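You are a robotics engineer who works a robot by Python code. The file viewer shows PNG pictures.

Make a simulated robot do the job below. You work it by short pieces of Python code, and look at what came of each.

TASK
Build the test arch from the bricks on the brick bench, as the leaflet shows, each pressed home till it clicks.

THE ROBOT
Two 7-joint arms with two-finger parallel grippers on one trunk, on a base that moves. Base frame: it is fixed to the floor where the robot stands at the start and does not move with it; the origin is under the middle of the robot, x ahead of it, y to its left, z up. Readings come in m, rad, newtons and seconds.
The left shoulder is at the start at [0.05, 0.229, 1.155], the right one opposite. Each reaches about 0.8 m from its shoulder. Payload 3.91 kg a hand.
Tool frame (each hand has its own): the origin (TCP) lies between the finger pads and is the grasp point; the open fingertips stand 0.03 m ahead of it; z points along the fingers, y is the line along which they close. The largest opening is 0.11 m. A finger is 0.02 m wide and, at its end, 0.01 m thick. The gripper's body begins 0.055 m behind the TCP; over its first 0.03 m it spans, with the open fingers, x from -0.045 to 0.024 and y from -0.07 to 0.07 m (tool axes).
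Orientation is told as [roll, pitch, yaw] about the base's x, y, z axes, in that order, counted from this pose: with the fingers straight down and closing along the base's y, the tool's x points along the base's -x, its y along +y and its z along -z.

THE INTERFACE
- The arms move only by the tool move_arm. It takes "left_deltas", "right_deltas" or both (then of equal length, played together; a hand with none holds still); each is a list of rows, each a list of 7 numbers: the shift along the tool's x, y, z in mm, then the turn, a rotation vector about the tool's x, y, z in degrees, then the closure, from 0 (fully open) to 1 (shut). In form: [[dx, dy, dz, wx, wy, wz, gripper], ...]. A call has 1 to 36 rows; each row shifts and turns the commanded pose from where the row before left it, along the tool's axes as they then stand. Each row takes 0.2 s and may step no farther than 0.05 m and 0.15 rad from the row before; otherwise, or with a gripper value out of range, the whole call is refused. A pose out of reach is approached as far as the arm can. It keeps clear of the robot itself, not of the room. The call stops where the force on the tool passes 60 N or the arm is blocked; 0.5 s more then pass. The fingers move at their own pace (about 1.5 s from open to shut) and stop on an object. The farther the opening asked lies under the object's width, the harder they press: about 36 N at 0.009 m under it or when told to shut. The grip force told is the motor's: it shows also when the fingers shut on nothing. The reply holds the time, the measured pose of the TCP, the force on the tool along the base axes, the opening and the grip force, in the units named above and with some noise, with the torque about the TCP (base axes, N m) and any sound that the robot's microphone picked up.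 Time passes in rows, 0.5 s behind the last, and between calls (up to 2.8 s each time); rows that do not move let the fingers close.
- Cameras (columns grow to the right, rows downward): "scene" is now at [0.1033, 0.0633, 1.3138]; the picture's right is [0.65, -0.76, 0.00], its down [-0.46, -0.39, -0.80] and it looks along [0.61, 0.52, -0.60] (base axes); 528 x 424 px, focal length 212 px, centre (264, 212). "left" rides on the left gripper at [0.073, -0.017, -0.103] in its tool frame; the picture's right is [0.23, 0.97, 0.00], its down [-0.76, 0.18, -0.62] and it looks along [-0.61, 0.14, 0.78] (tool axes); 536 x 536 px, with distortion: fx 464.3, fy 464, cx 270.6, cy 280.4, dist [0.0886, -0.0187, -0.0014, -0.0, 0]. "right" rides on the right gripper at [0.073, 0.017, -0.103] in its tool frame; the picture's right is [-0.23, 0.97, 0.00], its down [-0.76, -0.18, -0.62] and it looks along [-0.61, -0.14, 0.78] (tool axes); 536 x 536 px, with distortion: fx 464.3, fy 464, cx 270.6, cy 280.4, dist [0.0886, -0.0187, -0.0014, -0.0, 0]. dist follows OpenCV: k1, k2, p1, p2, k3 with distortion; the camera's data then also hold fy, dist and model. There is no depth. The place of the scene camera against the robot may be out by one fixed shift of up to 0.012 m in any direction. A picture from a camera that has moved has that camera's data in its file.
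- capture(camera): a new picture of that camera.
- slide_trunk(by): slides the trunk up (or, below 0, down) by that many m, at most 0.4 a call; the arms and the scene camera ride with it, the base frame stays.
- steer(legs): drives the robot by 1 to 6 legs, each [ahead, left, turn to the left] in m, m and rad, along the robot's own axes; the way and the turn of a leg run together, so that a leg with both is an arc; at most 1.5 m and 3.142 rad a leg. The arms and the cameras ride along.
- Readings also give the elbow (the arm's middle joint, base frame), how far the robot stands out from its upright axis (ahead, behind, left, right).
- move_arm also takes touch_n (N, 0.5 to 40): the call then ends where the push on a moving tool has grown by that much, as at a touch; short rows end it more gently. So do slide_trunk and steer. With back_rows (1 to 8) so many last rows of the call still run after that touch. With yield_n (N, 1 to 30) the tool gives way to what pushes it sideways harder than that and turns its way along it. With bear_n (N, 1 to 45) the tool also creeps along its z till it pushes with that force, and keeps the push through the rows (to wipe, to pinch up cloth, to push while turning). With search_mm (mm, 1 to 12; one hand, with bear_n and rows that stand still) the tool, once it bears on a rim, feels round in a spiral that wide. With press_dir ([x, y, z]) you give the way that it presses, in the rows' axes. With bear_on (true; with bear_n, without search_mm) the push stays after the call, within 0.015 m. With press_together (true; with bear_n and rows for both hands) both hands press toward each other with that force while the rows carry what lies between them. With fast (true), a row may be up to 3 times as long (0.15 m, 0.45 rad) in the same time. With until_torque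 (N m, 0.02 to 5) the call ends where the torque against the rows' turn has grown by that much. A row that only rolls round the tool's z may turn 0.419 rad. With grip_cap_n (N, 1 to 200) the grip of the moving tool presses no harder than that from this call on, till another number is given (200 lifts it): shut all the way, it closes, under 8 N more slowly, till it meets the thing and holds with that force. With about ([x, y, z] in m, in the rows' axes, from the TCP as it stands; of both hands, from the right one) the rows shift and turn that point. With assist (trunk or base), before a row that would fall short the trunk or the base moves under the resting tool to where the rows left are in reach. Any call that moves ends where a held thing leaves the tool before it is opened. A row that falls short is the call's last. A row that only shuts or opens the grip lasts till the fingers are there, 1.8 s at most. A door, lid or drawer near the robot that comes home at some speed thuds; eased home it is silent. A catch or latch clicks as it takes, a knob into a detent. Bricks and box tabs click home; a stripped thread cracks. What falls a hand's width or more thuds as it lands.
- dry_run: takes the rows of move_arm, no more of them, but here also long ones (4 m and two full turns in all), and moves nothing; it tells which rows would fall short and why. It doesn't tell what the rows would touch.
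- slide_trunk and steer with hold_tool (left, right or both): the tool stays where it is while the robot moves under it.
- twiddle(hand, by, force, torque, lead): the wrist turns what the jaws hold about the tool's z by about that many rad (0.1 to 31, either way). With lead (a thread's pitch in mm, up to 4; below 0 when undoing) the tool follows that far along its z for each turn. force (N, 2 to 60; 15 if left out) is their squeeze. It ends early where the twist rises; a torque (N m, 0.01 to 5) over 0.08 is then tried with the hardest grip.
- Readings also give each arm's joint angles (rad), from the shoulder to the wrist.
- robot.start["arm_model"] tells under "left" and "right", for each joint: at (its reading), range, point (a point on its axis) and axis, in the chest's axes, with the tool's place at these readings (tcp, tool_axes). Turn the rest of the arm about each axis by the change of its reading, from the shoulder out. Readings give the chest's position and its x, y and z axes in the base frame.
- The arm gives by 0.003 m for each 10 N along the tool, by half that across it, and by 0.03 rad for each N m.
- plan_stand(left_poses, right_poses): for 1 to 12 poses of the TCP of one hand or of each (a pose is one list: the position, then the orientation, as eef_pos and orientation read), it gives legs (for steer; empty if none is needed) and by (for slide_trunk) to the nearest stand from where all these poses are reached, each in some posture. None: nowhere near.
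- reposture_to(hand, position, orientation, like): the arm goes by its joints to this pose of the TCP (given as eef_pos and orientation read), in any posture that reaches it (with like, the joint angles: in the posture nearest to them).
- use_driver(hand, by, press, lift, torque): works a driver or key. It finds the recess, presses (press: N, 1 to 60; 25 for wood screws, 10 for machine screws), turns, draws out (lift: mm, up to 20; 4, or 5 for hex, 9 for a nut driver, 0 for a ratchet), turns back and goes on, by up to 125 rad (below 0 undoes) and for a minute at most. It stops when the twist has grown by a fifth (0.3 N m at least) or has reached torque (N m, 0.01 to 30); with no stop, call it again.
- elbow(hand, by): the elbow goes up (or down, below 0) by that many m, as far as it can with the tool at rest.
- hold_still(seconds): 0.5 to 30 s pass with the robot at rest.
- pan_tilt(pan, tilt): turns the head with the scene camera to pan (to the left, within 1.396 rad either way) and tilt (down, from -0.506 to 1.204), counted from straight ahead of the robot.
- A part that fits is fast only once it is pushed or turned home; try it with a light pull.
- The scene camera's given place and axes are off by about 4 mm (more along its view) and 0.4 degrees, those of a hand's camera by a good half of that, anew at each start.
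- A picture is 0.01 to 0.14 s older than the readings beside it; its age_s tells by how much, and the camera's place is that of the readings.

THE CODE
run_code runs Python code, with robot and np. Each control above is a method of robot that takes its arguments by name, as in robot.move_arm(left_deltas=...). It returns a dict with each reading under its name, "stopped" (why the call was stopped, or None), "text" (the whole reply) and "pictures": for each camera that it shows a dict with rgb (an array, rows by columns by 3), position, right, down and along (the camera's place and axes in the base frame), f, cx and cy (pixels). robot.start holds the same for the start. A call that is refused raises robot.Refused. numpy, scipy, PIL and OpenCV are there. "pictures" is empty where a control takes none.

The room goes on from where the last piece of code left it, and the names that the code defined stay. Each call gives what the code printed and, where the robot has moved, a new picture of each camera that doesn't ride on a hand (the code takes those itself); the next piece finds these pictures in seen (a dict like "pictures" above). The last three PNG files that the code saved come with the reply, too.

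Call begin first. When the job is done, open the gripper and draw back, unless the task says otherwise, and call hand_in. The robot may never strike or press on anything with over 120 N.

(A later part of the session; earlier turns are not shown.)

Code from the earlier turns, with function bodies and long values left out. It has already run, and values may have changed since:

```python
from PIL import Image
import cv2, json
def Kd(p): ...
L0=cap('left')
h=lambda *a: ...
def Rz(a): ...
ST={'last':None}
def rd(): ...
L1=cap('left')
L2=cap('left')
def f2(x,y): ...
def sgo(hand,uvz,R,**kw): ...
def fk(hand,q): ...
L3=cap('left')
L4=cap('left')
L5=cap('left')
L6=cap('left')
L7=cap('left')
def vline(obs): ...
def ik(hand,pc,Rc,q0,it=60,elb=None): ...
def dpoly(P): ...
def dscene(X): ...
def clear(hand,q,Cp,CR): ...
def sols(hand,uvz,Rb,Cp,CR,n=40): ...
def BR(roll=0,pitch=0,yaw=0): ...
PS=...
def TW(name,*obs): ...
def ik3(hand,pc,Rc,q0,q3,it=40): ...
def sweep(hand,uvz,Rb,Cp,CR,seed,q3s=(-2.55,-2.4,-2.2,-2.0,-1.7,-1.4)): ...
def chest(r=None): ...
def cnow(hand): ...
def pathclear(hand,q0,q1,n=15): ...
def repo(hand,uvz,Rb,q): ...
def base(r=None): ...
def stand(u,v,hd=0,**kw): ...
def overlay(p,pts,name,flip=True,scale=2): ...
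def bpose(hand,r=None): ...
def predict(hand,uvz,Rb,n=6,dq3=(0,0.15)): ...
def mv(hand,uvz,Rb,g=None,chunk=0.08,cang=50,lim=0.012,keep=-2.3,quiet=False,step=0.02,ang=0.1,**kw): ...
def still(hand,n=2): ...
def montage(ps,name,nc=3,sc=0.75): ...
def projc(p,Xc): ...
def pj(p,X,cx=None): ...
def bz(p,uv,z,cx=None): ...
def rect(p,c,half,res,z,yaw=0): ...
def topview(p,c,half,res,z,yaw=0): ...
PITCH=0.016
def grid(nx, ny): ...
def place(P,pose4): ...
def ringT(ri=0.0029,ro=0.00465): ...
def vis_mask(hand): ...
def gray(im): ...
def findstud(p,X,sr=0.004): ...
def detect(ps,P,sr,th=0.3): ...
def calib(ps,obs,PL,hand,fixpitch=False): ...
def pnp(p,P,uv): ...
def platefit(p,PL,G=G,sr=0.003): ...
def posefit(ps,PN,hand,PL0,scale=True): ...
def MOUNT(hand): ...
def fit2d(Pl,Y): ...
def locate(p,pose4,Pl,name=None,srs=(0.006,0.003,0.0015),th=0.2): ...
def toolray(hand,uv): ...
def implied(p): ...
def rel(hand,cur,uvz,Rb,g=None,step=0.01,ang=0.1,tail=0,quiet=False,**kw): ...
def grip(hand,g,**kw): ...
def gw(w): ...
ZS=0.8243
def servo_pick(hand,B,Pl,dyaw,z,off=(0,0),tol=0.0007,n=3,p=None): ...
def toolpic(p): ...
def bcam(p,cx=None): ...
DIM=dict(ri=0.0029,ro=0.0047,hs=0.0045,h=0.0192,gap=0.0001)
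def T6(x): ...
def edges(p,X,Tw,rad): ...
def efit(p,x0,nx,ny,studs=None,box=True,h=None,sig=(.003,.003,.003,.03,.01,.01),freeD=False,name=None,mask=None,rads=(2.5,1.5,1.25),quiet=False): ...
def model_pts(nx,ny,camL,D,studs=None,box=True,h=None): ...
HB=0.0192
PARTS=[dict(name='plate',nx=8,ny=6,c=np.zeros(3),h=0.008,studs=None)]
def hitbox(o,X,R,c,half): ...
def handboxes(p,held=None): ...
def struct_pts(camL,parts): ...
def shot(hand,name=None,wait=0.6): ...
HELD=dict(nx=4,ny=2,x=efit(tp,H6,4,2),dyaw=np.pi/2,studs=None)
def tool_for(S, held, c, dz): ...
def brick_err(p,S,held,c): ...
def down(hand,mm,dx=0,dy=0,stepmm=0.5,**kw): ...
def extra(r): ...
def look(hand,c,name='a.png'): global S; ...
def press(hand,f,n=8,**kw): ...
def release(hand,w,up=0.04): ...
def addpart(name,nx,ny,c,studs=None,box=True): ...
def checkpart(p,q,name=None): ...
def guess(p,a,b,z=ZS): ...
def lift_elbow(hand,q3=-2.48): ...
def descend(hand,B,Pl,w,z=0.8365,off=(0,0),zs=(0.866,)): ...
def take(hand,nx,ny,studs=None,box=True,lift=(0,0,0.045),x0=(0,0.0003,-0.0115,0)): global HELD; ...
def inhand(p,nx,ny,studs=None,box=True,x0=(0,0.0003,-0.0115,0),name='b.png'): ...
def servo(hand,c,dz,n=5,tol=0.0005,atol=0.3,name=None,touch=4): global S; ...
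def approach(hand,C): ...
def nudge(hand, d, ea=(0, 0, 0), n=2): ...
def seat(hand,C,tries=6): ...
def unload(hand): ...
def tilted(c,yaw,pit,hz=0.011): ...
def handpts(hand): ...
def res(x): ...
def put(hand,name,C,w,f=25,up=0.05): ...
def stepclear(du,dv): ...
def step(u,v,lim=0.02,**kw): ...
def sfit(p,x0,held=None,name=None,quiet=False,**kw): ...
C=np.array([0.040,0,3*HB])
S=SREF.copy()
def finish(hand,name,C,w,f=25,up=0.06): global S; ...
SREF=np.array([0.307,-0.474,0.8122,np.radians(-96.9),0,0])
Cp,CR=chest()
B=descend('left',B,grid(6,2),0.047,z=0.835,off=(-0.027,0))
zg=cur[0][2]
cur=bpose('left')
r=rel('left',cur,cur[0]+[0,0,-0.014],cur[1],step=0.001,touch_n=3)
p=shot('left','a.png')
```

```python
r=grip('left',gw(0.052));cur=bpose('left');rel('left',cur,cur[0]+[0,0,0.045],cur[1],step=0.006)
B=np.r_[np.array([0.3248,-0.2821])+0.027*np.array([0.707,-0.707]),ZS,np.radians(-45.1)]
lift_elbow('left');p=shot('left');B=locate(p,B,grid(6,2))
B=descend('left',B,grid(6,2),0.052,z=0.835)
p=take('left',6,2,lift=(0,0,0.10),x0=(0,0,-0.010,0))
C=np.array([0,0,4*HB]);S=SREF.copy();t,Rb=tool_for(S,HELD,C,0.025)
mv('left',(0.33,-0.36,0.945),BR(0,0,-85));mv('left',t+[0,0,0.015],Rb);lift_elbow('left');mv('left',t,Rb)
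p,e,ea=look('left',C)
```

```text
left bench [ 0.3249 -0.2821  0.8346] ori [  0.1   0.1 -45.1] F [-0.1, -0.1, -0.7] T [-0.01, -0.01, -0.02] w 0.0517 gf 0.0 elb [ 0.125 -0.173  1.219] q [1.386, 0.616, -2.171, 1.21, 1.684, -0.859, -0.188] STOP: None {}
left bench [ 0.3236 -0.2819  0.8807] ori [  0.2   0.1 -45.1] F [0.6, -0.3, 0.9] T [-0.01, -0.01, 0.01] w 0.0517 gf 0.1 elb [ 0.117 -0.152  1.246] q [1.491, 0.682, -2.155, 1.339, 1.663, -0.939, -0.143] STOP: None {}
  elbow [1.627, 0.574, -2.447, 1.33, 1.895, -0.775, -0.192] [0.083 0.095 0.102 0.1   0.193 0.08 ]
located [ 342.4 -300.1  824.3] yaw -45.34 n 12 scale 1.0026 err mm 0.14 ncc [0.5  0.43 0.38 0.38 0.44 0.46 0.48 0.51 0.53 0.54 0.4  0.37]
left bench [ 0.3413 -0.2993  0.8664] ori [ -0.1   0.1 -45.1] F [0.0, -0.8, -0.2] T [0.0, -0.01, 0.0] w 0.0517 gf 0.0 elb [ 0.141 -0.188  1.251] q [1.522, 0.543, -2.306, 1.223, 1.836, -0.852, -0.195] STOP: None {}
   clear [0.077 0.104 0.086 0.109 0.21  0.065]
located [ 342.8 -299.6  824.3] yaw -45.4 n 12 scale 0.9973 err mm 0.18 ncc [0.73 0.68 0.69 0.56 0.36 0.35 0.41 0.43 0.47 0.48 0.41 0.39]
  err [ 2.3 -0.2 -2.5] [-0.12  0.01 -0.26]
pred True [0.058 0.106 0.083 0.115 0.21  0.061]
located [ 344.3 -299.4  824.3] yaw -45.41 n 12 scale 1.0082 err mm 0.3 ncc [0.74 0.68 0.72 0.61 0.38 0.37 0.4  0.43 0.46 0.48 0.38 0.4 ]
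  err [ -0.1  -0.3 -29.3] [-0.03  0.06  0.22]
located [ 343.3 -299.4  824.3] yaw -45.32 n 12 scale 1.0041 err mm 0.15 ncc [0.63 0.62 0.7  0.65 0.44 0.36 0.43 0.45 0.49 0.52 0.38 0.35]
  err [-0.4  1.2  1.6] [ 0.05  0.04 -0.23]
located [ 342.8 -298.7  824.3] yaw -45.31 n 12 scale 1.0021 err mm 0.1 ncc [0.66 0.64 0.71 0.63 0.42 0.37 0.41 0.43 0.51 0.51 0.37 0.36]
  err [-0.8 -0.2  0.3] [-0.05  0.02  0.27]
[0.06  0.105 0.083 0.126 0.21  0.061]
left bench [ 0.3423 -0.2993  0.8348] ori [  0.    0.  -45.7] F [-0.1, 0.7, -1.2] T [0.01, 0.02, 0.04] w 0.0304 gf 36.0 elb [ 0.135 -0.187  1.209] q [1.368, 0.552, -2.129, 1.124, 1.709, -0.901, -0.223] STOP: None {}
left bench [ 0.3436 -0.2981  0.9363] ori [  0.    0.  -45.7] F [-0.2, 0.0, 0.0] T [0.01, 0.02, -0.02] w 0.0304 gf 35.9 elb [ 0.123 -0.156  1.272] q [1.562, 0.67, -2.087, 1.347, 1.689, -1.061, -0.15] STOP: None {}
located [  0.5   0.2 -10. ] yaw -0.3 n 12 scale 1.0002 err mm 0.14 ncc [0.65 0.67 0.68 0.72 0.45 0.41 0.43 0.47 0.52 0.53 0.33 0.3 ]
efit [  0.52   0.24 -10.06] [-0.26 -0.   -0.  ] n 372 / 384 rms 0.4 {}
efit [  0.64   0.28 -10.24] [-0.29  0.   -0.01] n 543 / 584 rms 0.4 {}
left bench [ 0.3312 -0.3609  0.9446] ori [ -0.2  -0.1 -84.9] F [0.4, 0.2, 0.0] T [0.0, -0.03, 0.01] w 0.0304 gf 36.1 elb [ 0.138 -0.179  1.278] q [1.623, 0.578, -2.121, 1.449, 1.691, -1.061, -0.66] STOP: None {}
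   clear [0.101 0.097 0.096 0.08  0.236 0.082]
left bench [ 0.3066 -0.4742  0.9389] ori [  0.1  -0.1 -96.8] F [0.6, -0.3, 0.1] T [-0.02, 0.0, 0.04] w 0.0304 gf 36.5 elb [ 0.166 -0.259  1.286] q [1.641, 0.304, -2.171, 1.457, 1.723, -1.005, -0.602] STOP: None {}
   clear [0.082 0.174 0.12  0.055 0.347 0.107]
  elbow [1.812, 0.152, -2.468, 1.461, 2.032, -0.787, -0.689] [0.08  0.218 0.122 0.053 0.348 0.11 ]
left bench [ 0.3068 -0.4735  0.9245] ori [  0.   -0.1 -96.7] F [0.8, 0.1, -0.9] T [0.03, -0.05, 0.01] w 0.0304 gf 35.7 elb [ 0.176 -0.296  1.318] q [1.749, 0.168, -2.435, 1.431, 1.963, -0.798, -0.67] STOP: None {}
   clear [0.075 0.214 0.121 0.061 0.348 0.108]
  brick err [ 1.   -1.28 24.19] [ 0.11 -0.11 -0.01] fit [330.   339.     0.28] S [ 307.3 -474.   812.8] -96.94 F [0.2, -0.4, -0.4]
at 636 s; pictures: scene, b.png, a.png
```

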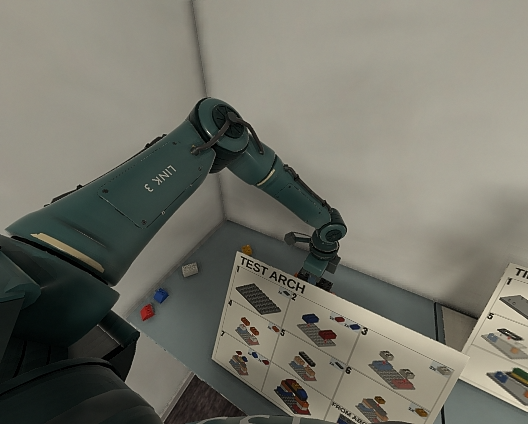

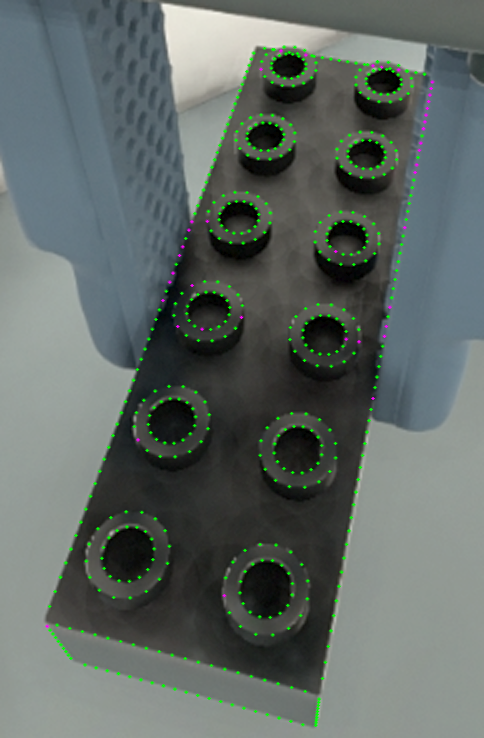

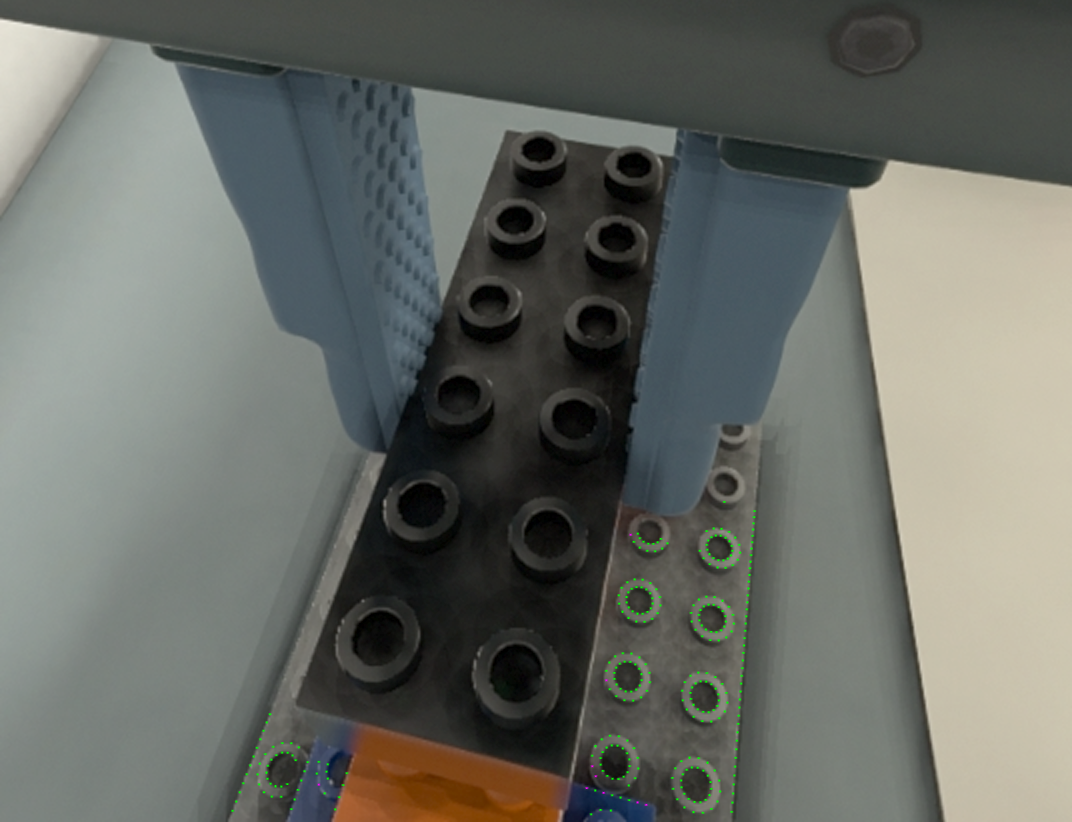

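```python
put('left','black',C,0.05)
```

```text
brick err [ 1.07 -1.3  24.21] [ 0.11 -0.11 -0.03] fit [332.   341.     0.29] S [ 307.2 -474.1  812.7] -96.94 cl 0.061
  brick err [-0.84 -0.29 14.54] [ 0.06 -0.1  -0.04] fit [356.   364.     0.28] S [ 307.4 -473.5  813.3] -96.94 cl 0.066
  brick err [-0.74 -0.29 14.51] [ 0.06 -0.1  -0.04] fit [357.  364.    0.3] S [ 307.5 -473.6  813.3] -96.95 cl 0.066
  brick err [-0.09  0.14  7.63] [ 0.1  -0.09 -0.03] fit [349.   359.     0.29] S [ 308.9 -472.7  813.8] -97.0 cl 0.069
  brick err [-0.05  0.19  7.67] [ 0.11 -0.08 -0.03] fit [351.   359.     0.29] S [ 308.9 -472.6  813.9] -97.0 F [0.2, 0.3, -0.5]
  brick err [-0.06 -0.09  2.76] [ 0.08 -0.04  0.09] fit [375.   382.     0.32] S [ 309.  -472.9  813. ] -96.99 F [0.3, -0.5, -0.4]
seated True
left bench [ 0.3074 -0.4731  0.9001] ori [  0.1  -0.1 -96.7] F [-5.9, 3.4, 25.2] T [-0.05, 0.22, -0.01] w 0.0304 gf 35.7 elb [ 0.173 -0.264  1.259] q [1.557, 0.279, -2.182, 1.375, 1.691, -0.967, -0.628] STOP: None {'heard': 'click'}
   >> heard: click
  brick err [-0.08  0.04 -0.34] [ 0.09 -0.04  0.06] fit [376.   385.     0.31] S [ 307.3 -473.8  812.4] -97.09 F [-5.7, 3.5, 25.6]
  Fz 25.5
  Fz 7.2
  Fz 3.4
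left bench [ 0.3088 -0.4739  0.9   ] ori [  0.1  -0.1 -96.7] F [-0.8, 0.3, 0.0] T [0.01, 0.02, -0.02] w 0.0503 gf 0.1 elb [ 0.17  -0.266  1.257] q [1.557, 0.283, -2.176, 1.384, 1.682, -0.97, -0.62] STOP: None {}
left bench [ 0.3082 -0.4732  0.9474] ori [  0.1  -0.1 -96.7] F [0.8, 0.1, -0.2] T [0.0, -0.02, 0.03] w 0.0503 gf 0.1 elb [ 0.167 -0.255  1.283] q [1.644, 0.326, -2.129, 1.466, 1.712, -1.049, -0.609] STOP: None {}
sfit [ 309.15 -473.21  811.36] [-97.03   0.11  -0.04] [1192.   1242.      0.34]
black offset mm [-0.02 -0.02 -0.01] deg [ 0.01 -0.14  0.06]
at 652 s; pictures: scene, a.png
```

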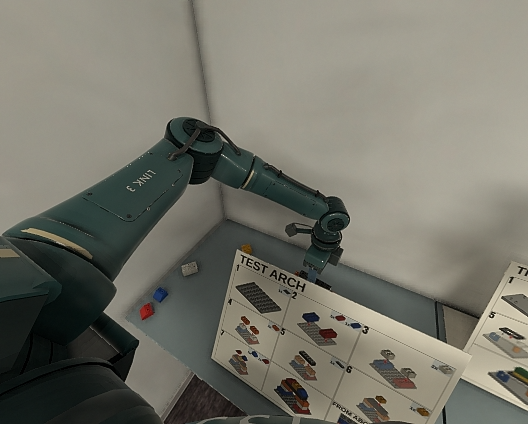

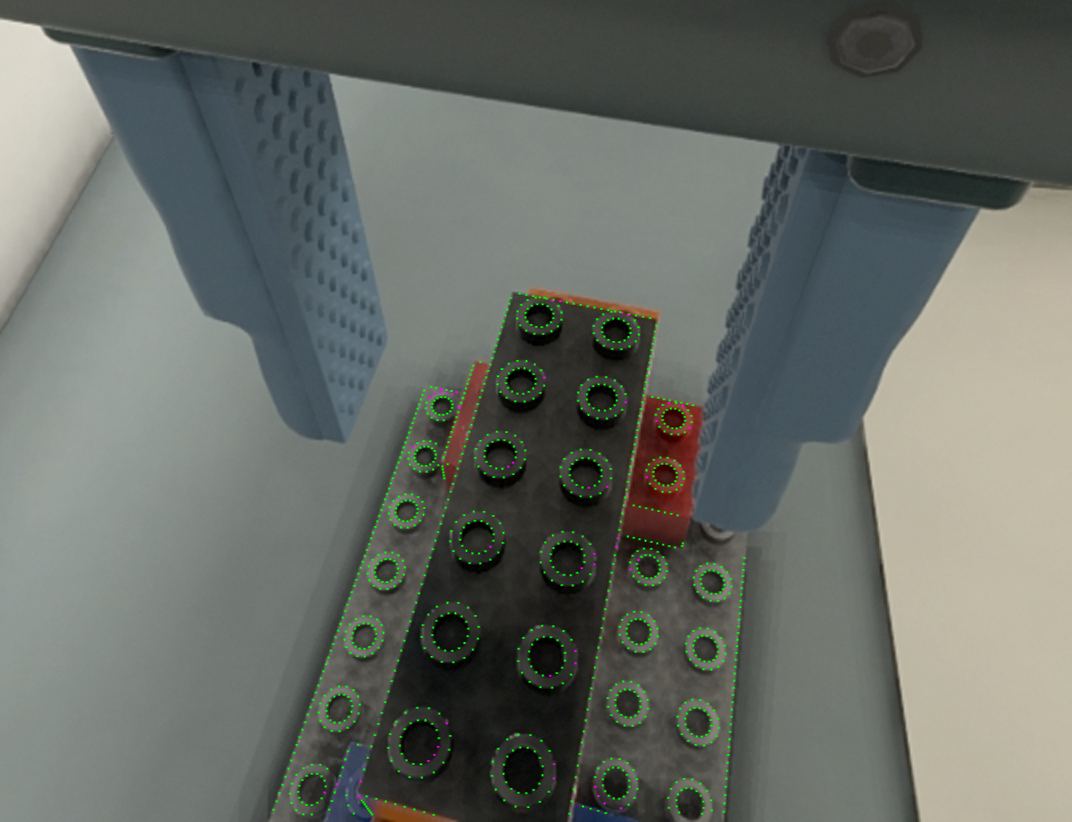

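```python
SREF=np.array([0.3083,-0.4735,0.8122,np.radians(-97.0),0,0])
mv('left',(0.325,-0.35,0.96),BR(0,0,-80));mv('left',(0.36,-0.21,0.90),BR(0,0,-42));lift_elbow('left')
p=shot('left');B=locate(p,[0.3666,-0.2022,ZS,np.radians(-42)],grid(2,2))
B=descend('left',B,grid(2,2),0.052,z=0.835)
p=take('left',2,2,lift=(-0.005,-0.01,0.08),x0=(0,0,-0.010,0))
C=np.array([0,0,5*HB]);S=SREF.copy();t,Rb=tool_for(S,HELD,C,0.025)
mv('left',(0.33,-0.35,0.965),BR(0,0,-85));mv('left',t+[0,0,0.015],Rb);lift_elbow('left');mv('left',t,Rb)
p,e,ea=look('left',C)
```

```text
left bench [ 0.3226 -0.3481  0.9622] ori [  0.1  -0.2 -79.9] F [0.6, -0.3, -0.7] T [0.0, 0.0, 0.01] w 0.0503 gf 0.1 elb [ 0.13  -0.166  1.297] q [1.714, 0.621, -2.175, 1.527, 1.726, -1.058, -0.567] STOP: None {}
   clear [0.107 0.086 0.104 0.071 0.228 0.086]
left bench [ 0.3619 -0.206   0.8981] ori [  0.1   0.5 -42.1] F [-0.3, -0.6, 0.0] T [0.02, 0.0, 0.0] w 0.0503 gf 0.1 elb [ 0.115 -0.148  1.248] q [1.485, 0.705, -2.135, 1.077, 1.829, -1.007, -0.422] STOP: None {}
   clear [0.134 0.064 0.063 0.15  0.12  0.043]
  elbow [1.606, 0.634, -2.409, 1.086, 2.054, -0.894, -0.471] [0.136 0.079 0.066 0.148 0.119 0.046]
located [ 367.2 -201.   824.3] yaw -41.93 n 4 scale 1.0014 err mm 0.03 ncc [0.66 0.67 0.63 0.65]
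left bench [ 0.3663 -0.2039  0.868 ] ori [ -0.2  -0.1 -41.7] F [0.4, 0.2, 0.4] T [0.0, 0.03, 0.02] w 0.0522 gf 0.1 elb [ 0.127 -0.17   1.24 ] q [1.48, 0.614, -2.307, 0.967, 2.025, -0.895, -0.511] STOP: None {}
   clear [0.122 0.086 0.061 0.166 0.118 0.041]
located [ 368.  -202.1  824.3] yaw -41.81 n 4 scale 1.006 err mm 0.1 ncc [0.66 0.63 0.54 0.65]
  err [ 1.6  1.1 -4. ] [ 0.03  0.08 -0.16]
pred True [0.105 0.082 0.06  0.171 0.114 0.04 ]
located [ 366.5 -201.8  824.3] yaw -41.83 n 4 scale 1.0034 err mm 0.1 ncc [0.65 0.61 0.55 0.64]
  err [  0.4  -0.2 -28. ] [-0.    0.03 -0.2 ]
located [ 367.5 -201.8  824.3] yaw -41.96 n 4 scale 1.0113 err mm 0.17 ncc [0.62 0.58 0.56 0.61]
  err [-0.1  0.4 -0.7] [-0.01 -0.    0.21]
[0.105 0.093 0.059 0.182 0.116 0.039]
left bench [ 0.3679 -0.2015  0.8354] ori [ -0.1   0.  -42.1] F [-0.3, 0.2, -0.1] T [-0.01, 0.0, 0.03] w 0.0305 gf 36.3 elb [ 0.125 -0.175  1.199] q [1.323, 0.593, -2.122, 0.836, 1.913, -0.929, -0.552] STOP: None {}
left bench [ 0.3624 -0.2139  0.9159] ori [ -0.1   0.  -42.1] F [-0.9, -0.6, 0.0] T [0.02, 0.02, -0.01] w 0.0305 gf 36.2 elb [ 0.111 -0.144  1.258] q [1.531, 0.724, -2.128, 1.133, 1.813, -1.033, -0.387] STOP: None {}
located [ -1.1   0.1 -10. ] yaw 0.05 n 4 scale 0.9997 err mm 0.12 ncc [0.52 0.55 0.4  0.46]
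efit [ -1.05   0.19 -10.07] [-0.09  0.   -0.  ] n 122 / 128 rms 0.36 {}
efit [ -0.52   0.34 -10.84] [-0.16  0.   -0.  ] n 229 / 248 rms 0.44 {}
left bench [ 0.3308 -0.3486  0.9669] ori [  0.1   0.2 -85.2] F [0.0, -0.2, 0.2] T [-0.03, 0.0, 0.0] w 0.0305 gf 36.4 elb [ 0.132 -0.167  1.293] q [1.669, 0.616, -2.122, 1.482, 1.705, -1.089, -0.677] STOP: None {}
   clear [0.115 0.086 0.096 0.08  0.225 0.082]
left bench [ 0.3073 -0.4728  0.961 ] ori [ -0.1  -0.3 -96.8] F [0.1, 0.9, -0.4] T [0.0, -0.01, 0.0] w 0.0305 gf 35.6 elb [ 0.165 -0.254  1.306] q [1.709, 0.316, -2.185, 1.494, 1.777, -1.014, -0.614] STOP: None {}
   clear [0.093 0.171 0.12  0.053 0.346 0.107]
  elbow [1.866, 0.168, -2.468, 1.492, 2.068, -0.801, -0.712] [0.093 0.212 0.12  0.052 0.344 0.108]
left bench [ 0.3066 -0.4741  0.9436] ori [ -0.2   0.1 -96.8] F [-0.3, 0.1, 0.8] T [-0.03, 0.02, 0.01] w 0.0305 gf 36.3 elb [ 0.171 -0.296  1.333] q [1.806, 0.169, -2.438, 1.459, 2.011, -0.819, -0.688] STOP: None {}
   clear [0.084 0.213 0.119 0.055 0.348 0.107]
  brick err [ 1.01 -2.24 24.29] [-0.27  0.09  0.14] fit [690.   703.     0.33] S [ 308.9 -472.9  812.4] -96.99 F [-0.8, 0.6, 1.2]
at 684 s; pictures: scene, b.png, a.png
```

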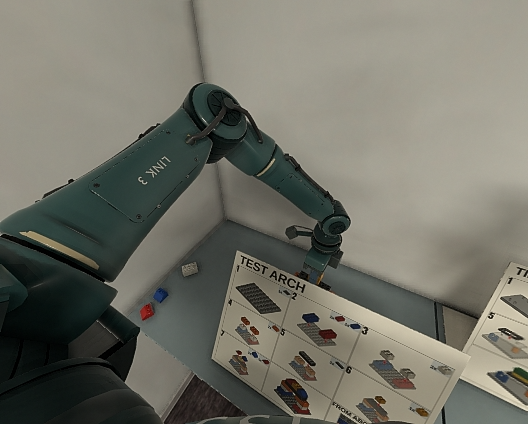

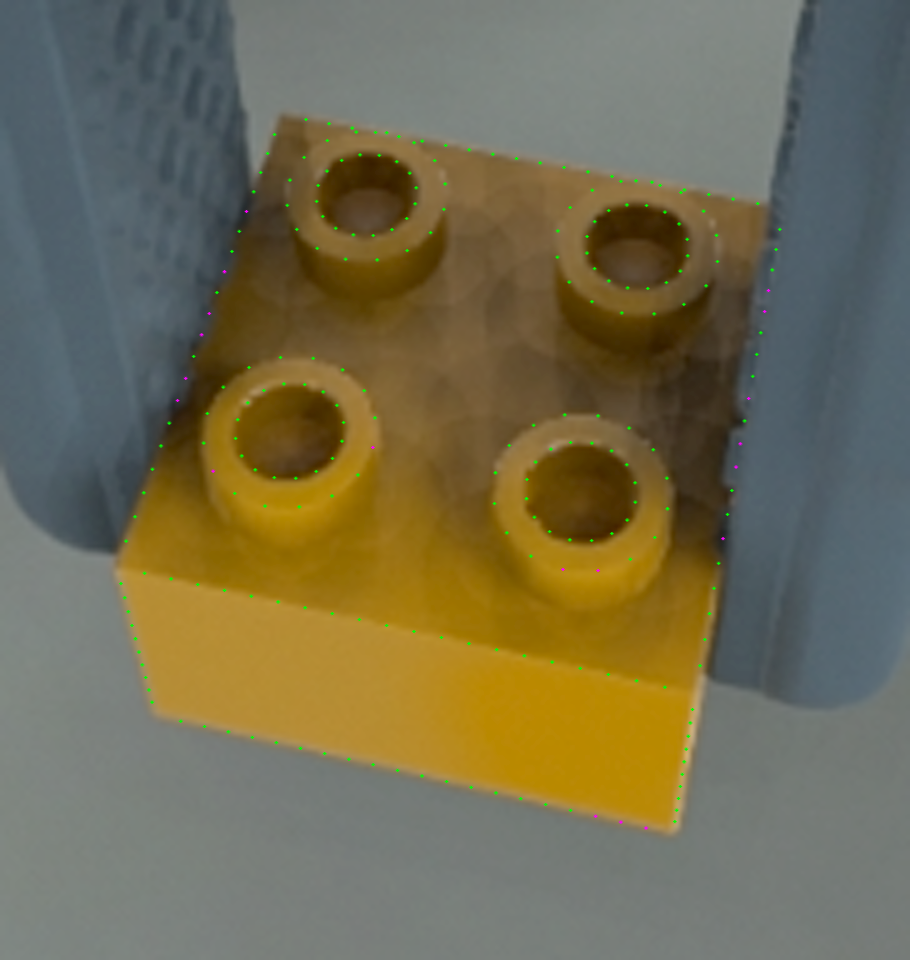

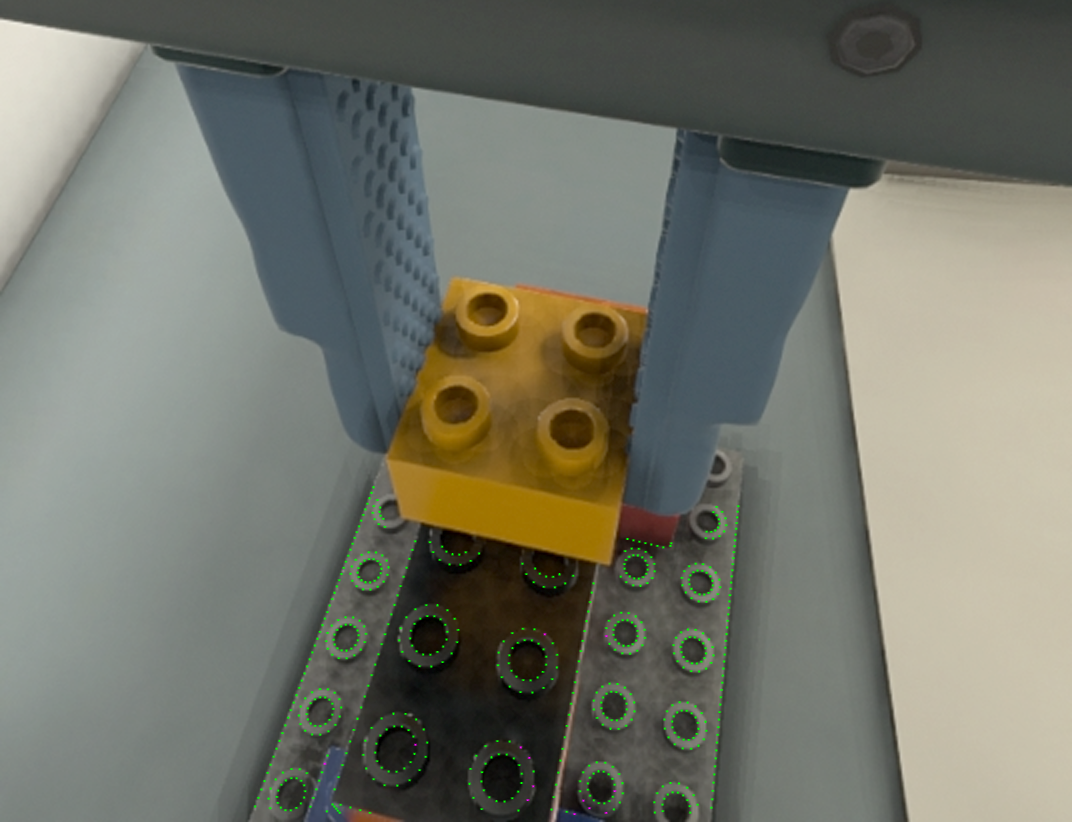

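```python
put('left','yellow',C,0.05)
```

```text
brick err [ 1.05 -2.12 24.35] [-0.26  0.09  0.13] fit [691.   703.     0.34] S [ 308.9 -472.9  812.4] -96.99 cl 0.054
  brick err [ 0.38  0.54 12.83] [ 0.08 -0.03 -0.15] fit [688.   698.     0.34] S [ 307.7 -473.8  813.2] -97.11 cl 0.059
  brick err [ 0.31  0.59 12.85] [ 0.08 -0.04 -0.14] fit [682.   698.     0.34] S [ 307.7 -473.9  813.3] -97.11 cl 0.059
  brick err [0.57 0.91 7.55] [ 0.1  -0.03 -0.15] fit [703.   719.     0.35] S [ 309.2 -473.7  812.6] -96.95 cl 0.062
  brick err [0.58 0.99 7.65] [ 0.11 -0.01 -0.15] fit [698.   718.     0.34] S [ 309.1 -473.7  812.6] -96.95 F [-0.4, 0.8, -0.2]
  brick err [0.27 0.15 5.37] [ 0.16 -0.04 -0.12] fit [676.   721.     0.34] S [ 308.8 -473.4  813.1] -97.06 F [-0.4, 0.1, -0.4]
   >> heard: click
  brick err [-0.24 -0.06  0.17] [0.09 0.04 0.15] fit [716.   733.     0.36] S [ 310.1 -474.4  812.9] -97.33 F [-0.8, -0.6, -0.9]
seated True
left bench [ 0.3097 -0.4764  0.9175] ori [  0.2  -0.1 -97.1] F [-5.3, 4.1, 24.4] T [0.0, 0.3, 0.04] w 0.0305 gf 36.2 elb [ 0.174 -0.268  1.269] q [1.63, 0.276, -2.203, 1.412, 1.749, -0.977, -0.635] STOP: None {}
  brick err [-0.24 -0.05  0.17] [0.13 0.04 0.16] fit [714.   733.     0.37] S [ 310.8 -475.2  812.9] -97.36 F [-5.7, 4.0, 25.6]
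NO CLICK / not home
at 697 s; pictures: scene, a.png
```

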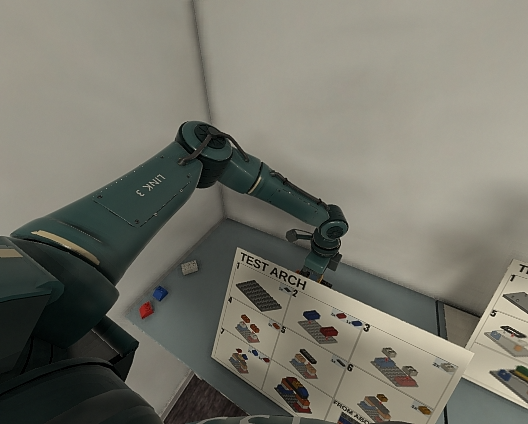

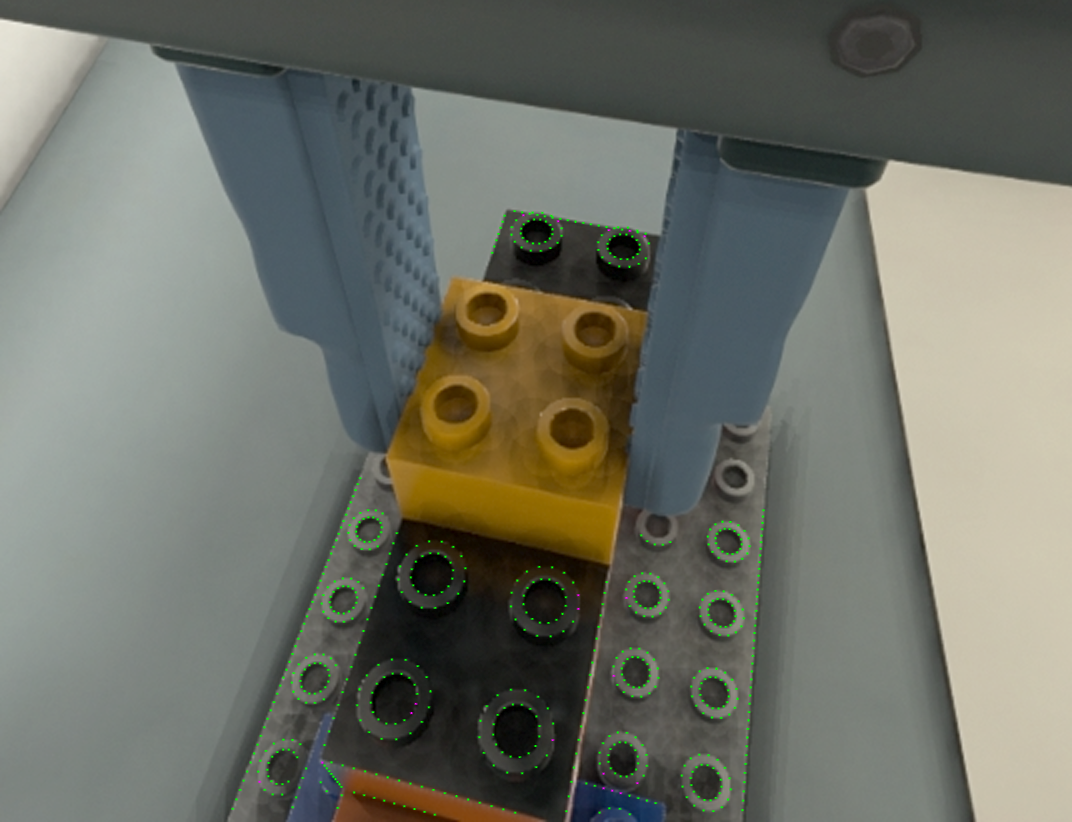

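```python
release('left',0.05,0.05);p=shot('left');addpart('yellow',2,2,C);S=sfit(p,S,None,name='a.png');checkpart(p,PARTS[-1]);SREF=np.r_[S[:2],0.8122,S[3],0,0]
SL=np.array([[0.008,-0.008,0],[0.008,0.008,0]])
for n,pp,a,b in [('red',L4,(208,711),(252,765)),('red',L3,(376,851),(401,882)),('red',L7,(198,718),(217,751)),('blue',L3,(228,697),(262,706)),('blue',L7,(268,600),(298,616))]:
    A=bz(pp,f2(*a),ZS);Bq=bz(pp,f2(*b),ZS);hd=np.arctan2(*(A-Bq)[1::-1])-np.pi/2;print(n,(A+Bq)/2-Rz(hd)@[0.008,0,0],np.degrees(hd),np.linalg.norm(A-Bq))
print('left edge',bz(L7,f2(40,816),0.8),bz(L7,f2(445,348),0.8),bz(L4,f2(0,385),0.8))
q0=np.array([1.5,0.8,-2.3,1.2,1.9,-0.8,-0.3])
for st in [(-0.44,-0.563),(-0.40,-0.62),(-0.38,-0.66)]:
    for n,uvz,yaw in [('red',(0.03,-0.143,0.835),-42),('red up',(0.03,-0.143,0.91),-42),('blue',(0.08,-0.097,0.835),0),('blue up',(0.08,-0.097,0.90),0)]:
        print(st,n);sweep('left',uvz,BR(0,0,yaw),np.r_[st,1.278],np.eye(3),q0,(-2.45,-2.1))
```

```text
Fz 24.6
  Fz 9.9
  Fz 3.2
left bench [ 0.3118 -0.4745  0.9177] ori [  0.2  -0.1 -96.6] F [0.8, -0.3, -0.5] T [-0.05, 0.0, 0.01] w 0.0502 gf 0.0 elb [ 0.169 -0.262  1.264] q [1.613, 0.302, -2.154, 1.429, 1.703, -1.011, -0.611] STOP: None {}
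left bench [ 0.3105 -0.4754  0.9675] ori [  0.3  -0.1 -96.6] F [0.7, 0.7, -0.1] T [0.03, 0.01, -0.01] w 0.0502 gf 0.0 elb [ 0.165 -0.248  1.291] q [1.698, 0.344, -2.101, 1.501, 1.738, -1.096, -0.604] STOP: None {}
sfit [ 310.67 -474.27  812.98] [-97.43   0.06  -0.03] [1142.   1177.      0.32]
yellow offset mm [ 0.1  -0.04 -0.27] deg [-0.02 -0.13  0.04]
red [ 0.0318 -0.1455  0.8243] -33.315864789926934 0.016063367461874728
red [ 0.0327 -0.1431  0.8243] -33.50768744643677 0.016132508216928923
red [ 0.0302 -0.0706  0.8243] -25.04759162404092 0.016353001593875722
blue [ 0.0843 -0.0621  0.8243] -2.794165158088285 0.016397633931970915
blue [ 0.0862 -0.064   0.8243] -2.1403118271841097 0.015516121423270897
left edge [-0.0092 -0.028   0.8   ] [ 0.2835 -0.0246  0.8   ] [ 0.1393 -0.0248  0.8   ]
(-0.44, -0.563) red
    [0.136 0.034 0.397 0.1   0.057 0.377] [ 1.51  0.82 -2.45  1.2   1.96 -0.71 -0.51] [-0.17 -0.12  1.25]
    [0.136 0.017 0.397 0.1   0.057 0.377] [ 1.33  0.91 -2.1   1.2   1.71 -0.85 -0.45] [-0.19 -0.1   1.22]
(-0.44, -0.563) red up
    [0.156 0.009 0.397 0.12  0.057 0.377] [ 1.72  0.93 -2.45  1.39  1.86 -0.86 -0.43] [-0.2  -0.09  1.29]
    [ 0.156 -0.006  0.397  0.12   0.057  0.377] [ 1.52  1.03 -2.1   1.39  1.66 -1.01 -0.39] [-0.22 -0.08  1.26]
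(-0.44, -0.563) blue
    [0.163 0.019 0.347 0.146 0.009 0.357] [ 1.38  0.67 -2.45  0.73  2.34 -0.84 -0.17] [-0.15 -0.15  1.21]
    [0.163 0.019 0.347 0.146 0.009 0.357] [ 1.27  0.74 -2.1   0.73  2.01 -0.93 -0.09] [-0.16 -0.14  1.2 ]
(-0.44, -0.563) blue up
    [0.172 0.019 0.347 0.146 0.009 0.357] [ 1.59  0.79 -2.45  0.97  2.17 -0.9  -0.04] [-0.16 -0.12  1.27]
    [0.172 0.019 0.347 0.146 0.009 0.357] [ 1.45  0.87 -2.1   0.97  1.89 -1.02  0.03] [-0.18 -0.11  1.24]
(-0.4, -0.62) red
    [0.136 0.056 0.397 0.1   0.057 0.377] [ 1.51  0.98 -2.45  1.24  1.93 -0.69 -0.63] [-0.17 -0.14  1.25]
    [0.136 0.045 0.397 0.1   0.057 0.377] [ 1.32  1.06 -2.1   1.24  1.71 -0.82 -0.58] [-0.19 -0.13  1.23]
(-0.4, -0.62) red up
    [0.156 0.035 0.397 0.12  0.057 0.377] [ 1.75  1.12 -2.45  1.43  1.79 -0.88 -0.54] [-0.2  -0.12  1.29]
    [0.156 0.026 0.397 0.12  0.057 0.377] [ 1.52  1.2  -2.1   1.43  1.64 -1.   -0.52] [-0.22 -0.11  1.26]
(-0.4, -0.62) blue
    [0.163 0.019 0.347 0.146 0.009 0.357] [ 1.38  0.81 -2.45  0.78  2.34 -0.81 -0.28] [-0.13 -0.17  1.22]
    [0.163 0.019 0.347 0.146 0.009 0.357] [ 1.26  0.88 -2.1   0.78  2.03 -0.9  -0.2 ] [-0.15 -0.16  1.2 ]
(-0.4, -0.62) blue up
    [0.172 0.019 0.347 0.146 0.009 0.357] [ 1.6   0.94 -2.45  1.01  2.14 -0.9  -0.14] [-0.16 -0.15  1.27]
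    [0.172 0.019 0.347 0.146 0.009 0.357] [ 1.45  1.01 -2.1   1.01  1.89 -1.01 -0.08] [-0.17 -0.14  1.25]
(-0.38, -0.66) red
    [0.136 0.065 0.397 0.1   0.057 0.377] [ 1.5   1.06 -2.45  1.2   1.98 -0.69 -0.76] [-0.17 -0.17  1.25]
    [0.136 0.065 0.397 0.1   0.057 0.377] [ 1.3   1.13 -2.1   1.2   1.77 -0.81 -0.71] [-0.19 -0.16  1.23]
(-0.38, -0.66) red up
    [0.156 0.059 0.397 0.12  0.057 0.377] [ 1.75  1.21 -2.45  1.39  1.8  -0.89 -0.66] [-0.21 -0.15  1.28]
    [0.156 0.054 0.397 0.12  0.057 0.377] [ 1.51  1.27 -2.1   1.39  1.67 -0.99 -0.64] [-0.22 -0.14  1.26]
(-0.38, -0.66) blue
    [0.163 0.019 0.347 0.146 0.009 0.357] [ 1.34  0.86 -2.45  0.71  2.42 -0.84 -0.42] [-0.13 -0.2   1.22]
    [0.163 0.019 0.347 0.146 0.009 0.357] [ 1.23  0.92 -2.1   0.71  2.11 -0.91 -0.34] [-0.14 -0.19  1.2 ]
(-0.38, -0.66) blue up
    [0.172 0.019 0.347 0.146 0.009 0.357] [ 1.59  1.   -2.45  0.95  2.18 -0.91 -0.27] [-0.15 -0.18  1.27]
    [0.172 0.019 0.347 0.146 0.009 0.357] [ 1.43  1.07 -2.1   0.95  1.93 -1.01 -0.21] [-0.17 -0.17  1.24]
at 704 s; pictures: scene, a.png
```

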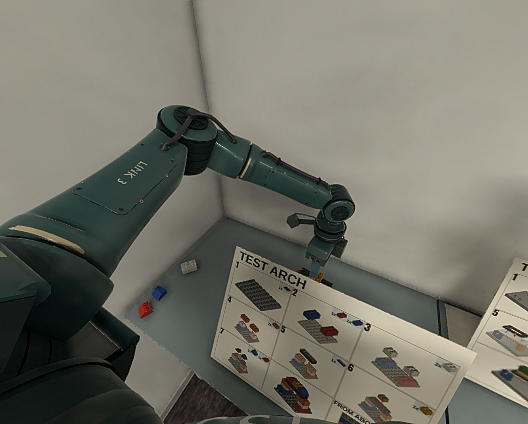

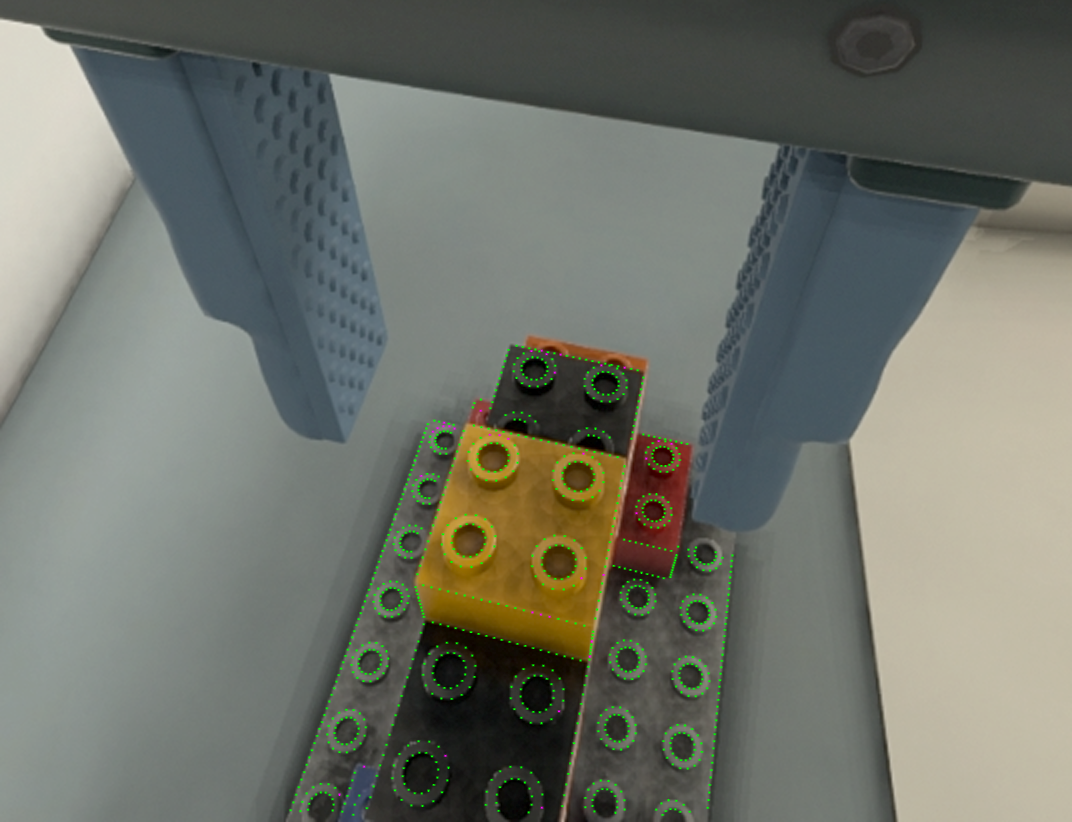

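```python
montage([L4,L5,L6,L7],'a.png',nc=2,sc=1.0)
```

```text
at 704 s; pictures: a.png
```

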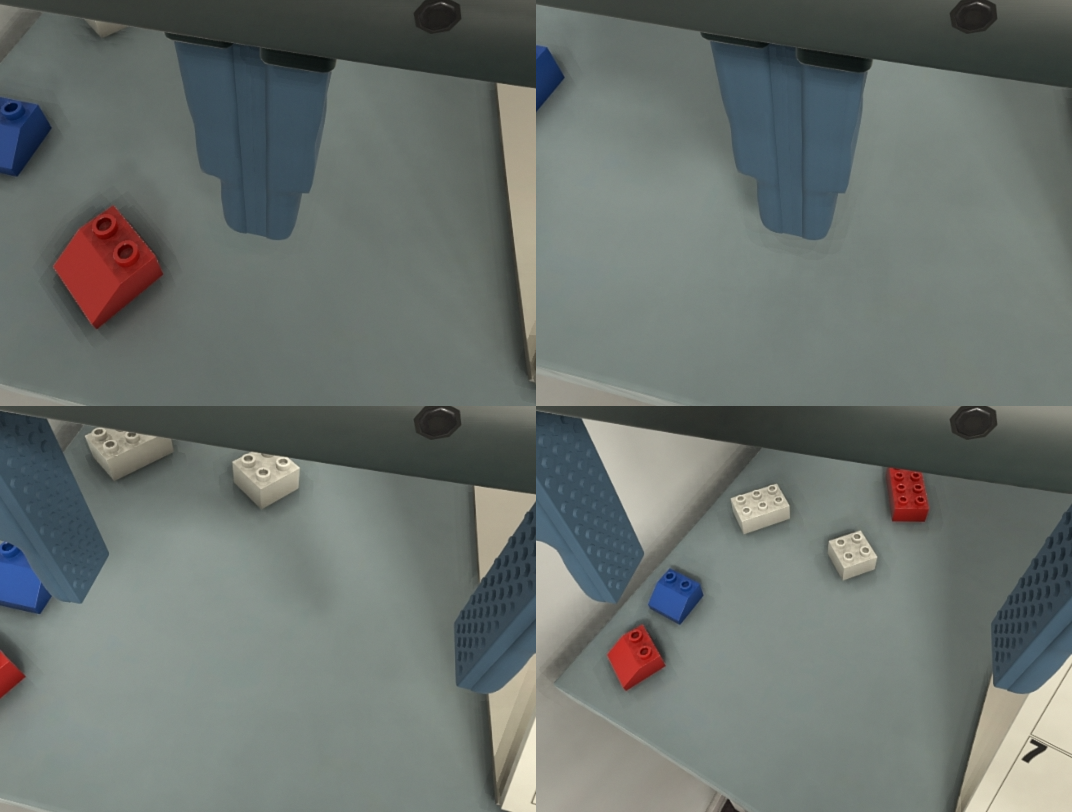

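```python
def bray(p,uv):
    o,R=bcam(p);K,d=Kd(p);x=cv2.undistortPoints(np.array(uv,float).reshape(-1,1,2),K,d).ravel();return o,R@np.r_[x,1]
# room corner line (vertical): lies on the back wall and the left wall
for pp,uv in [(L1,(291,322)),(L1,(300,348)),(L2,(108,300))]:
    o,v=bray(pp,f2(*uv));print([np.round(o+v*(u-o[0])/v[0],4) for u in(0.49,0.50)])
for uv in [(400,595),(620,645),(447,690),(598,700),(350,342),(664,402),(330,328),(674,385)]:
    t,v=toolray('left',f2(*uv));print(uv,np.round((t+v*(0.0095-t[0])/v[0])*1000,1))
# wall foot (skirting) seen in the first pictures
L0['hand']='left';PS['hand']='right'
print('skirting',bz(L0,h(750,100),0),bz(L0,h(790,100),0.1),bz(PS,f2(250,705),0),bz(PS,f2(235,735),0.1))
Image.fromarray(L1['rgb']).rotate(180).crop((100,130,220,230)).resize((960,800),Image.BICUBIC).save('a.png')
```

```text
[array([ 0.49  , -0.0118,  0.8253]), array([ 0.5   , -0.0051,  0.8142])]
[array([ 0.49  , -0.012 ,  0.7989]), array([ 0.5   , -0.0054,  0.7872])]
[array([ 0.49  , -0.0122,  0.8228]), array([ 0.5   , -0.0011,  0.8092])]
(400, 595) [ 9.5 14.2 -2.9]
(620, 645) [  9.5 -13.4  -1.4]
(447, 690) [ 9.5  9.9 19.9]
(598, 700) [  9.5 -11.4  13.6]
(350, 342) [  9.5  14.  -43.7]
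(664, 402) [  9.5 -14.2 -42.5]
(330, 328) [  9.5  15.6 -45. ]
(674, 385) [  9.5 -14.8 -44.6]
skirting [ 0.1447 -0.0222  0.    ] [ 0.1224 -0.0004  0.1   ] [-0.0523 -0.0105  0.    ] [-0.0935 -0.049   0.1   ]
at 704 s; pictures: a.png
```

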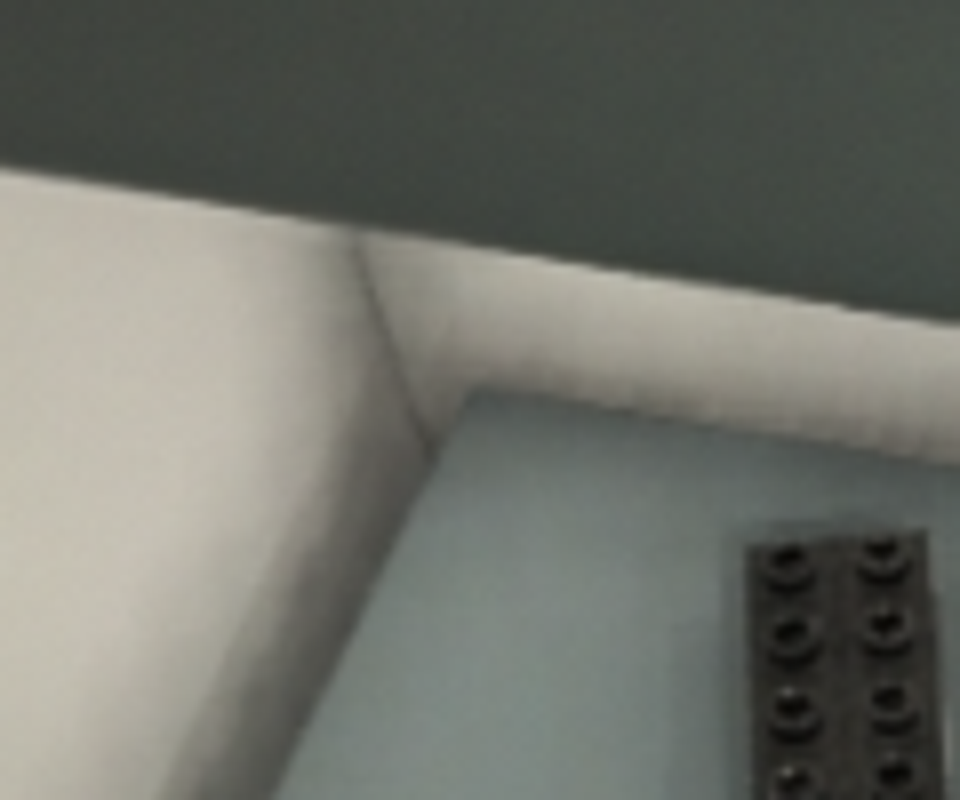

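```python
WALLV=-0.015
_model_pts=model_pts
DIM['lip']=0.0035
def model_pts(nx,ny,camL,D,studs=None,box=True,h=None):
    if box not in('slope','slope-'): return _model_pts(nx,ny,camL,D,studs,box,h)
    sg=1 if box=='slope' else -1;cl=np.array(camL)*[sg,1,1]
    a=b=PITCH-D['gap'];zt=-D['hs'];zb=zt-D['h'];zl=zb+D['lip'];P=[];Tn=[];Kn=[]
    def seg(A,Bq,k,n):
        A=np.array(A);Bq=np.array(Bq);tn=(Bq-A)/np.linalg.norm(Bq-A)
        for s in np.linspace(0.08,0.92,n): P.append(A+(Bq-A)*s);Tn.append(tn);Kn.append(k)
    seg((a,-b,zt),(a,b,zt),1,20);seg((0,-b,zt),(0,b,zt),1,20)
    sv=(cl-[0,0,zt])@np.array([-(zt-zl),0,a])>0.0002
    if sv: seg((-a,-b,zl),(-a,b,zl),6,20)
    if cl[0]<-0.02: seg((-a,-b,zb),(-a,b,zb),2,20)
    if cl[0]>0.02: seg((a,-b,zb),(a,b,zb),2,20)
    for s in(1,-1):
        seg((0,s*b,zt),(a,s*b,zt),1,8)
        if sv or s*cl[1]>0.02: seg((0,s*b,zt),(-a,s*b,zl),6,14)
        if s*cl[1]>0.02: seg((-a,s*b,zb),(a,s*b,zb),2,16)
    P=np.array(P)*[sg,1,1];Tn=np.array(Tn)*[sg,1,1]
    P2,T2,K2=_model_pts(nx,ny,camL,D,studs,False,h)
    return np.r_[P,P2],np.r_[Tn,T2],np.r_[Kn,K2]
mv('left',(0.325,-0.35,0.98),BR(0,0,-80));mv('left',(0.36,-0.19,0.93),BR(0,0,-40));lift_elbow('left')
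step(-0.39,-0.563)
mv('left',(0.135,-0.125,0.93),BR(0,0,-25),lim=0.015);lift_elbow('left')
step(-0.40,-0.635)
```

```text
left bench [ 0.3268 -0.3496  0.9791] ori [ -0.1  -0.2 -79.9] F [-0.4, 0.9, -0.2] T [-0.02, 0.0, -0.01] w 0.0502 gf 0.1 elb [ 0.129 -0.169  1.305] q [1.742, 0.623, -2.166, 1.525, 1.754, -1.087, -0.585] STOP: None {}
   clear [0.121 0.089 0.099 0.075 0.232 0.082]
left bench [ 0.3576 -0.1878  0.9307] ori [  0.4  -0.2 -40.1] F [-0.3, -0.3, -0.9] T [0.01, -0.02, -0.03] w 0.0502 gf 0.0 elb [ 0.103 -0.131  1.272] q [1.625, 0.766, -2.227, 1.161, 1.883, -1.025, -0.408] STOP: None {}
   clear [0.157 0.052 0.069 0.146 0.104 0.049]
  elbow [1.705, 0.695, -2.442, 1.152, 2.063, -0.923, -0.459] [0.159 0.067 0.071 0.145 0.104 0.051]
{'left': array([0.074, 0.067, 0.071, 0.042, 0.104, 0.051]), 'right': array([0.279, 0.714, 0.228, 0.135, 0.738, 0.206])}
base [-0.3932 -0.5685  0.3239] None
left bench [ 0.1444 -0.1876  0.9314] ori [  0.2  -0.1 -40. ] F [0.1, -0.4, 0.8] T [-0.01, -0.03, 0.01] w 0.0502 gf 0.2 elb [-0.099 -0.149  1.292] q [1.705, 0.696, -2.442, 1.152, 2.061, -0.925, -0.459] STOP: None {}
[0.076 0.067 0.284 0.043 0.103 0.264]
left bench [ 0.1333 -0.1261  0.9298] ori [  0.2   0.1 -24.9] F [0.7, -0.2, 0.1] T [0.02, 0.01, 0.0] w 0.0502 gf 0.0 elb [-0.129 -0.113  1.263] q [1.559, 0.852, -2.168, 1.058, 1.887, -1.045, -0.316] STOP: None {}
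   clear [0.135 0.034 0.293 0.105 0.037 0.283]
  elbow [1.693, 0.784, -2.447, 1.07, 2.103, -0.955, -0.367] [0.135 0.044 0.293 0.105 0.037 0.283]
{'left': array([0.075, 0.044, 0.293, 0.039, 0.037, 0.283]), 'right': array([0.322, 0.715, 0.44 , 0.202, 0.738, 0.418])}
base [-0.3993 -0.6319  0.4958] None
left bench [ 0.1292 -0.1915  0.9298] ori [  0.1   0.1 -24.9] F [0.0, -0.3, -0.7] T [-0.01, -0.01, 0.0] w 0.0502 gf 0.0 elb [-0.126 -0.193  1.285] q [1.695, 0.784, -2.447, 1.068, 2.105, -0.955, -0.368] STOP: None {}
[0.075 0.111 0.297 0.039 0.103 0.287]
at 722 s; pictures: scene
```

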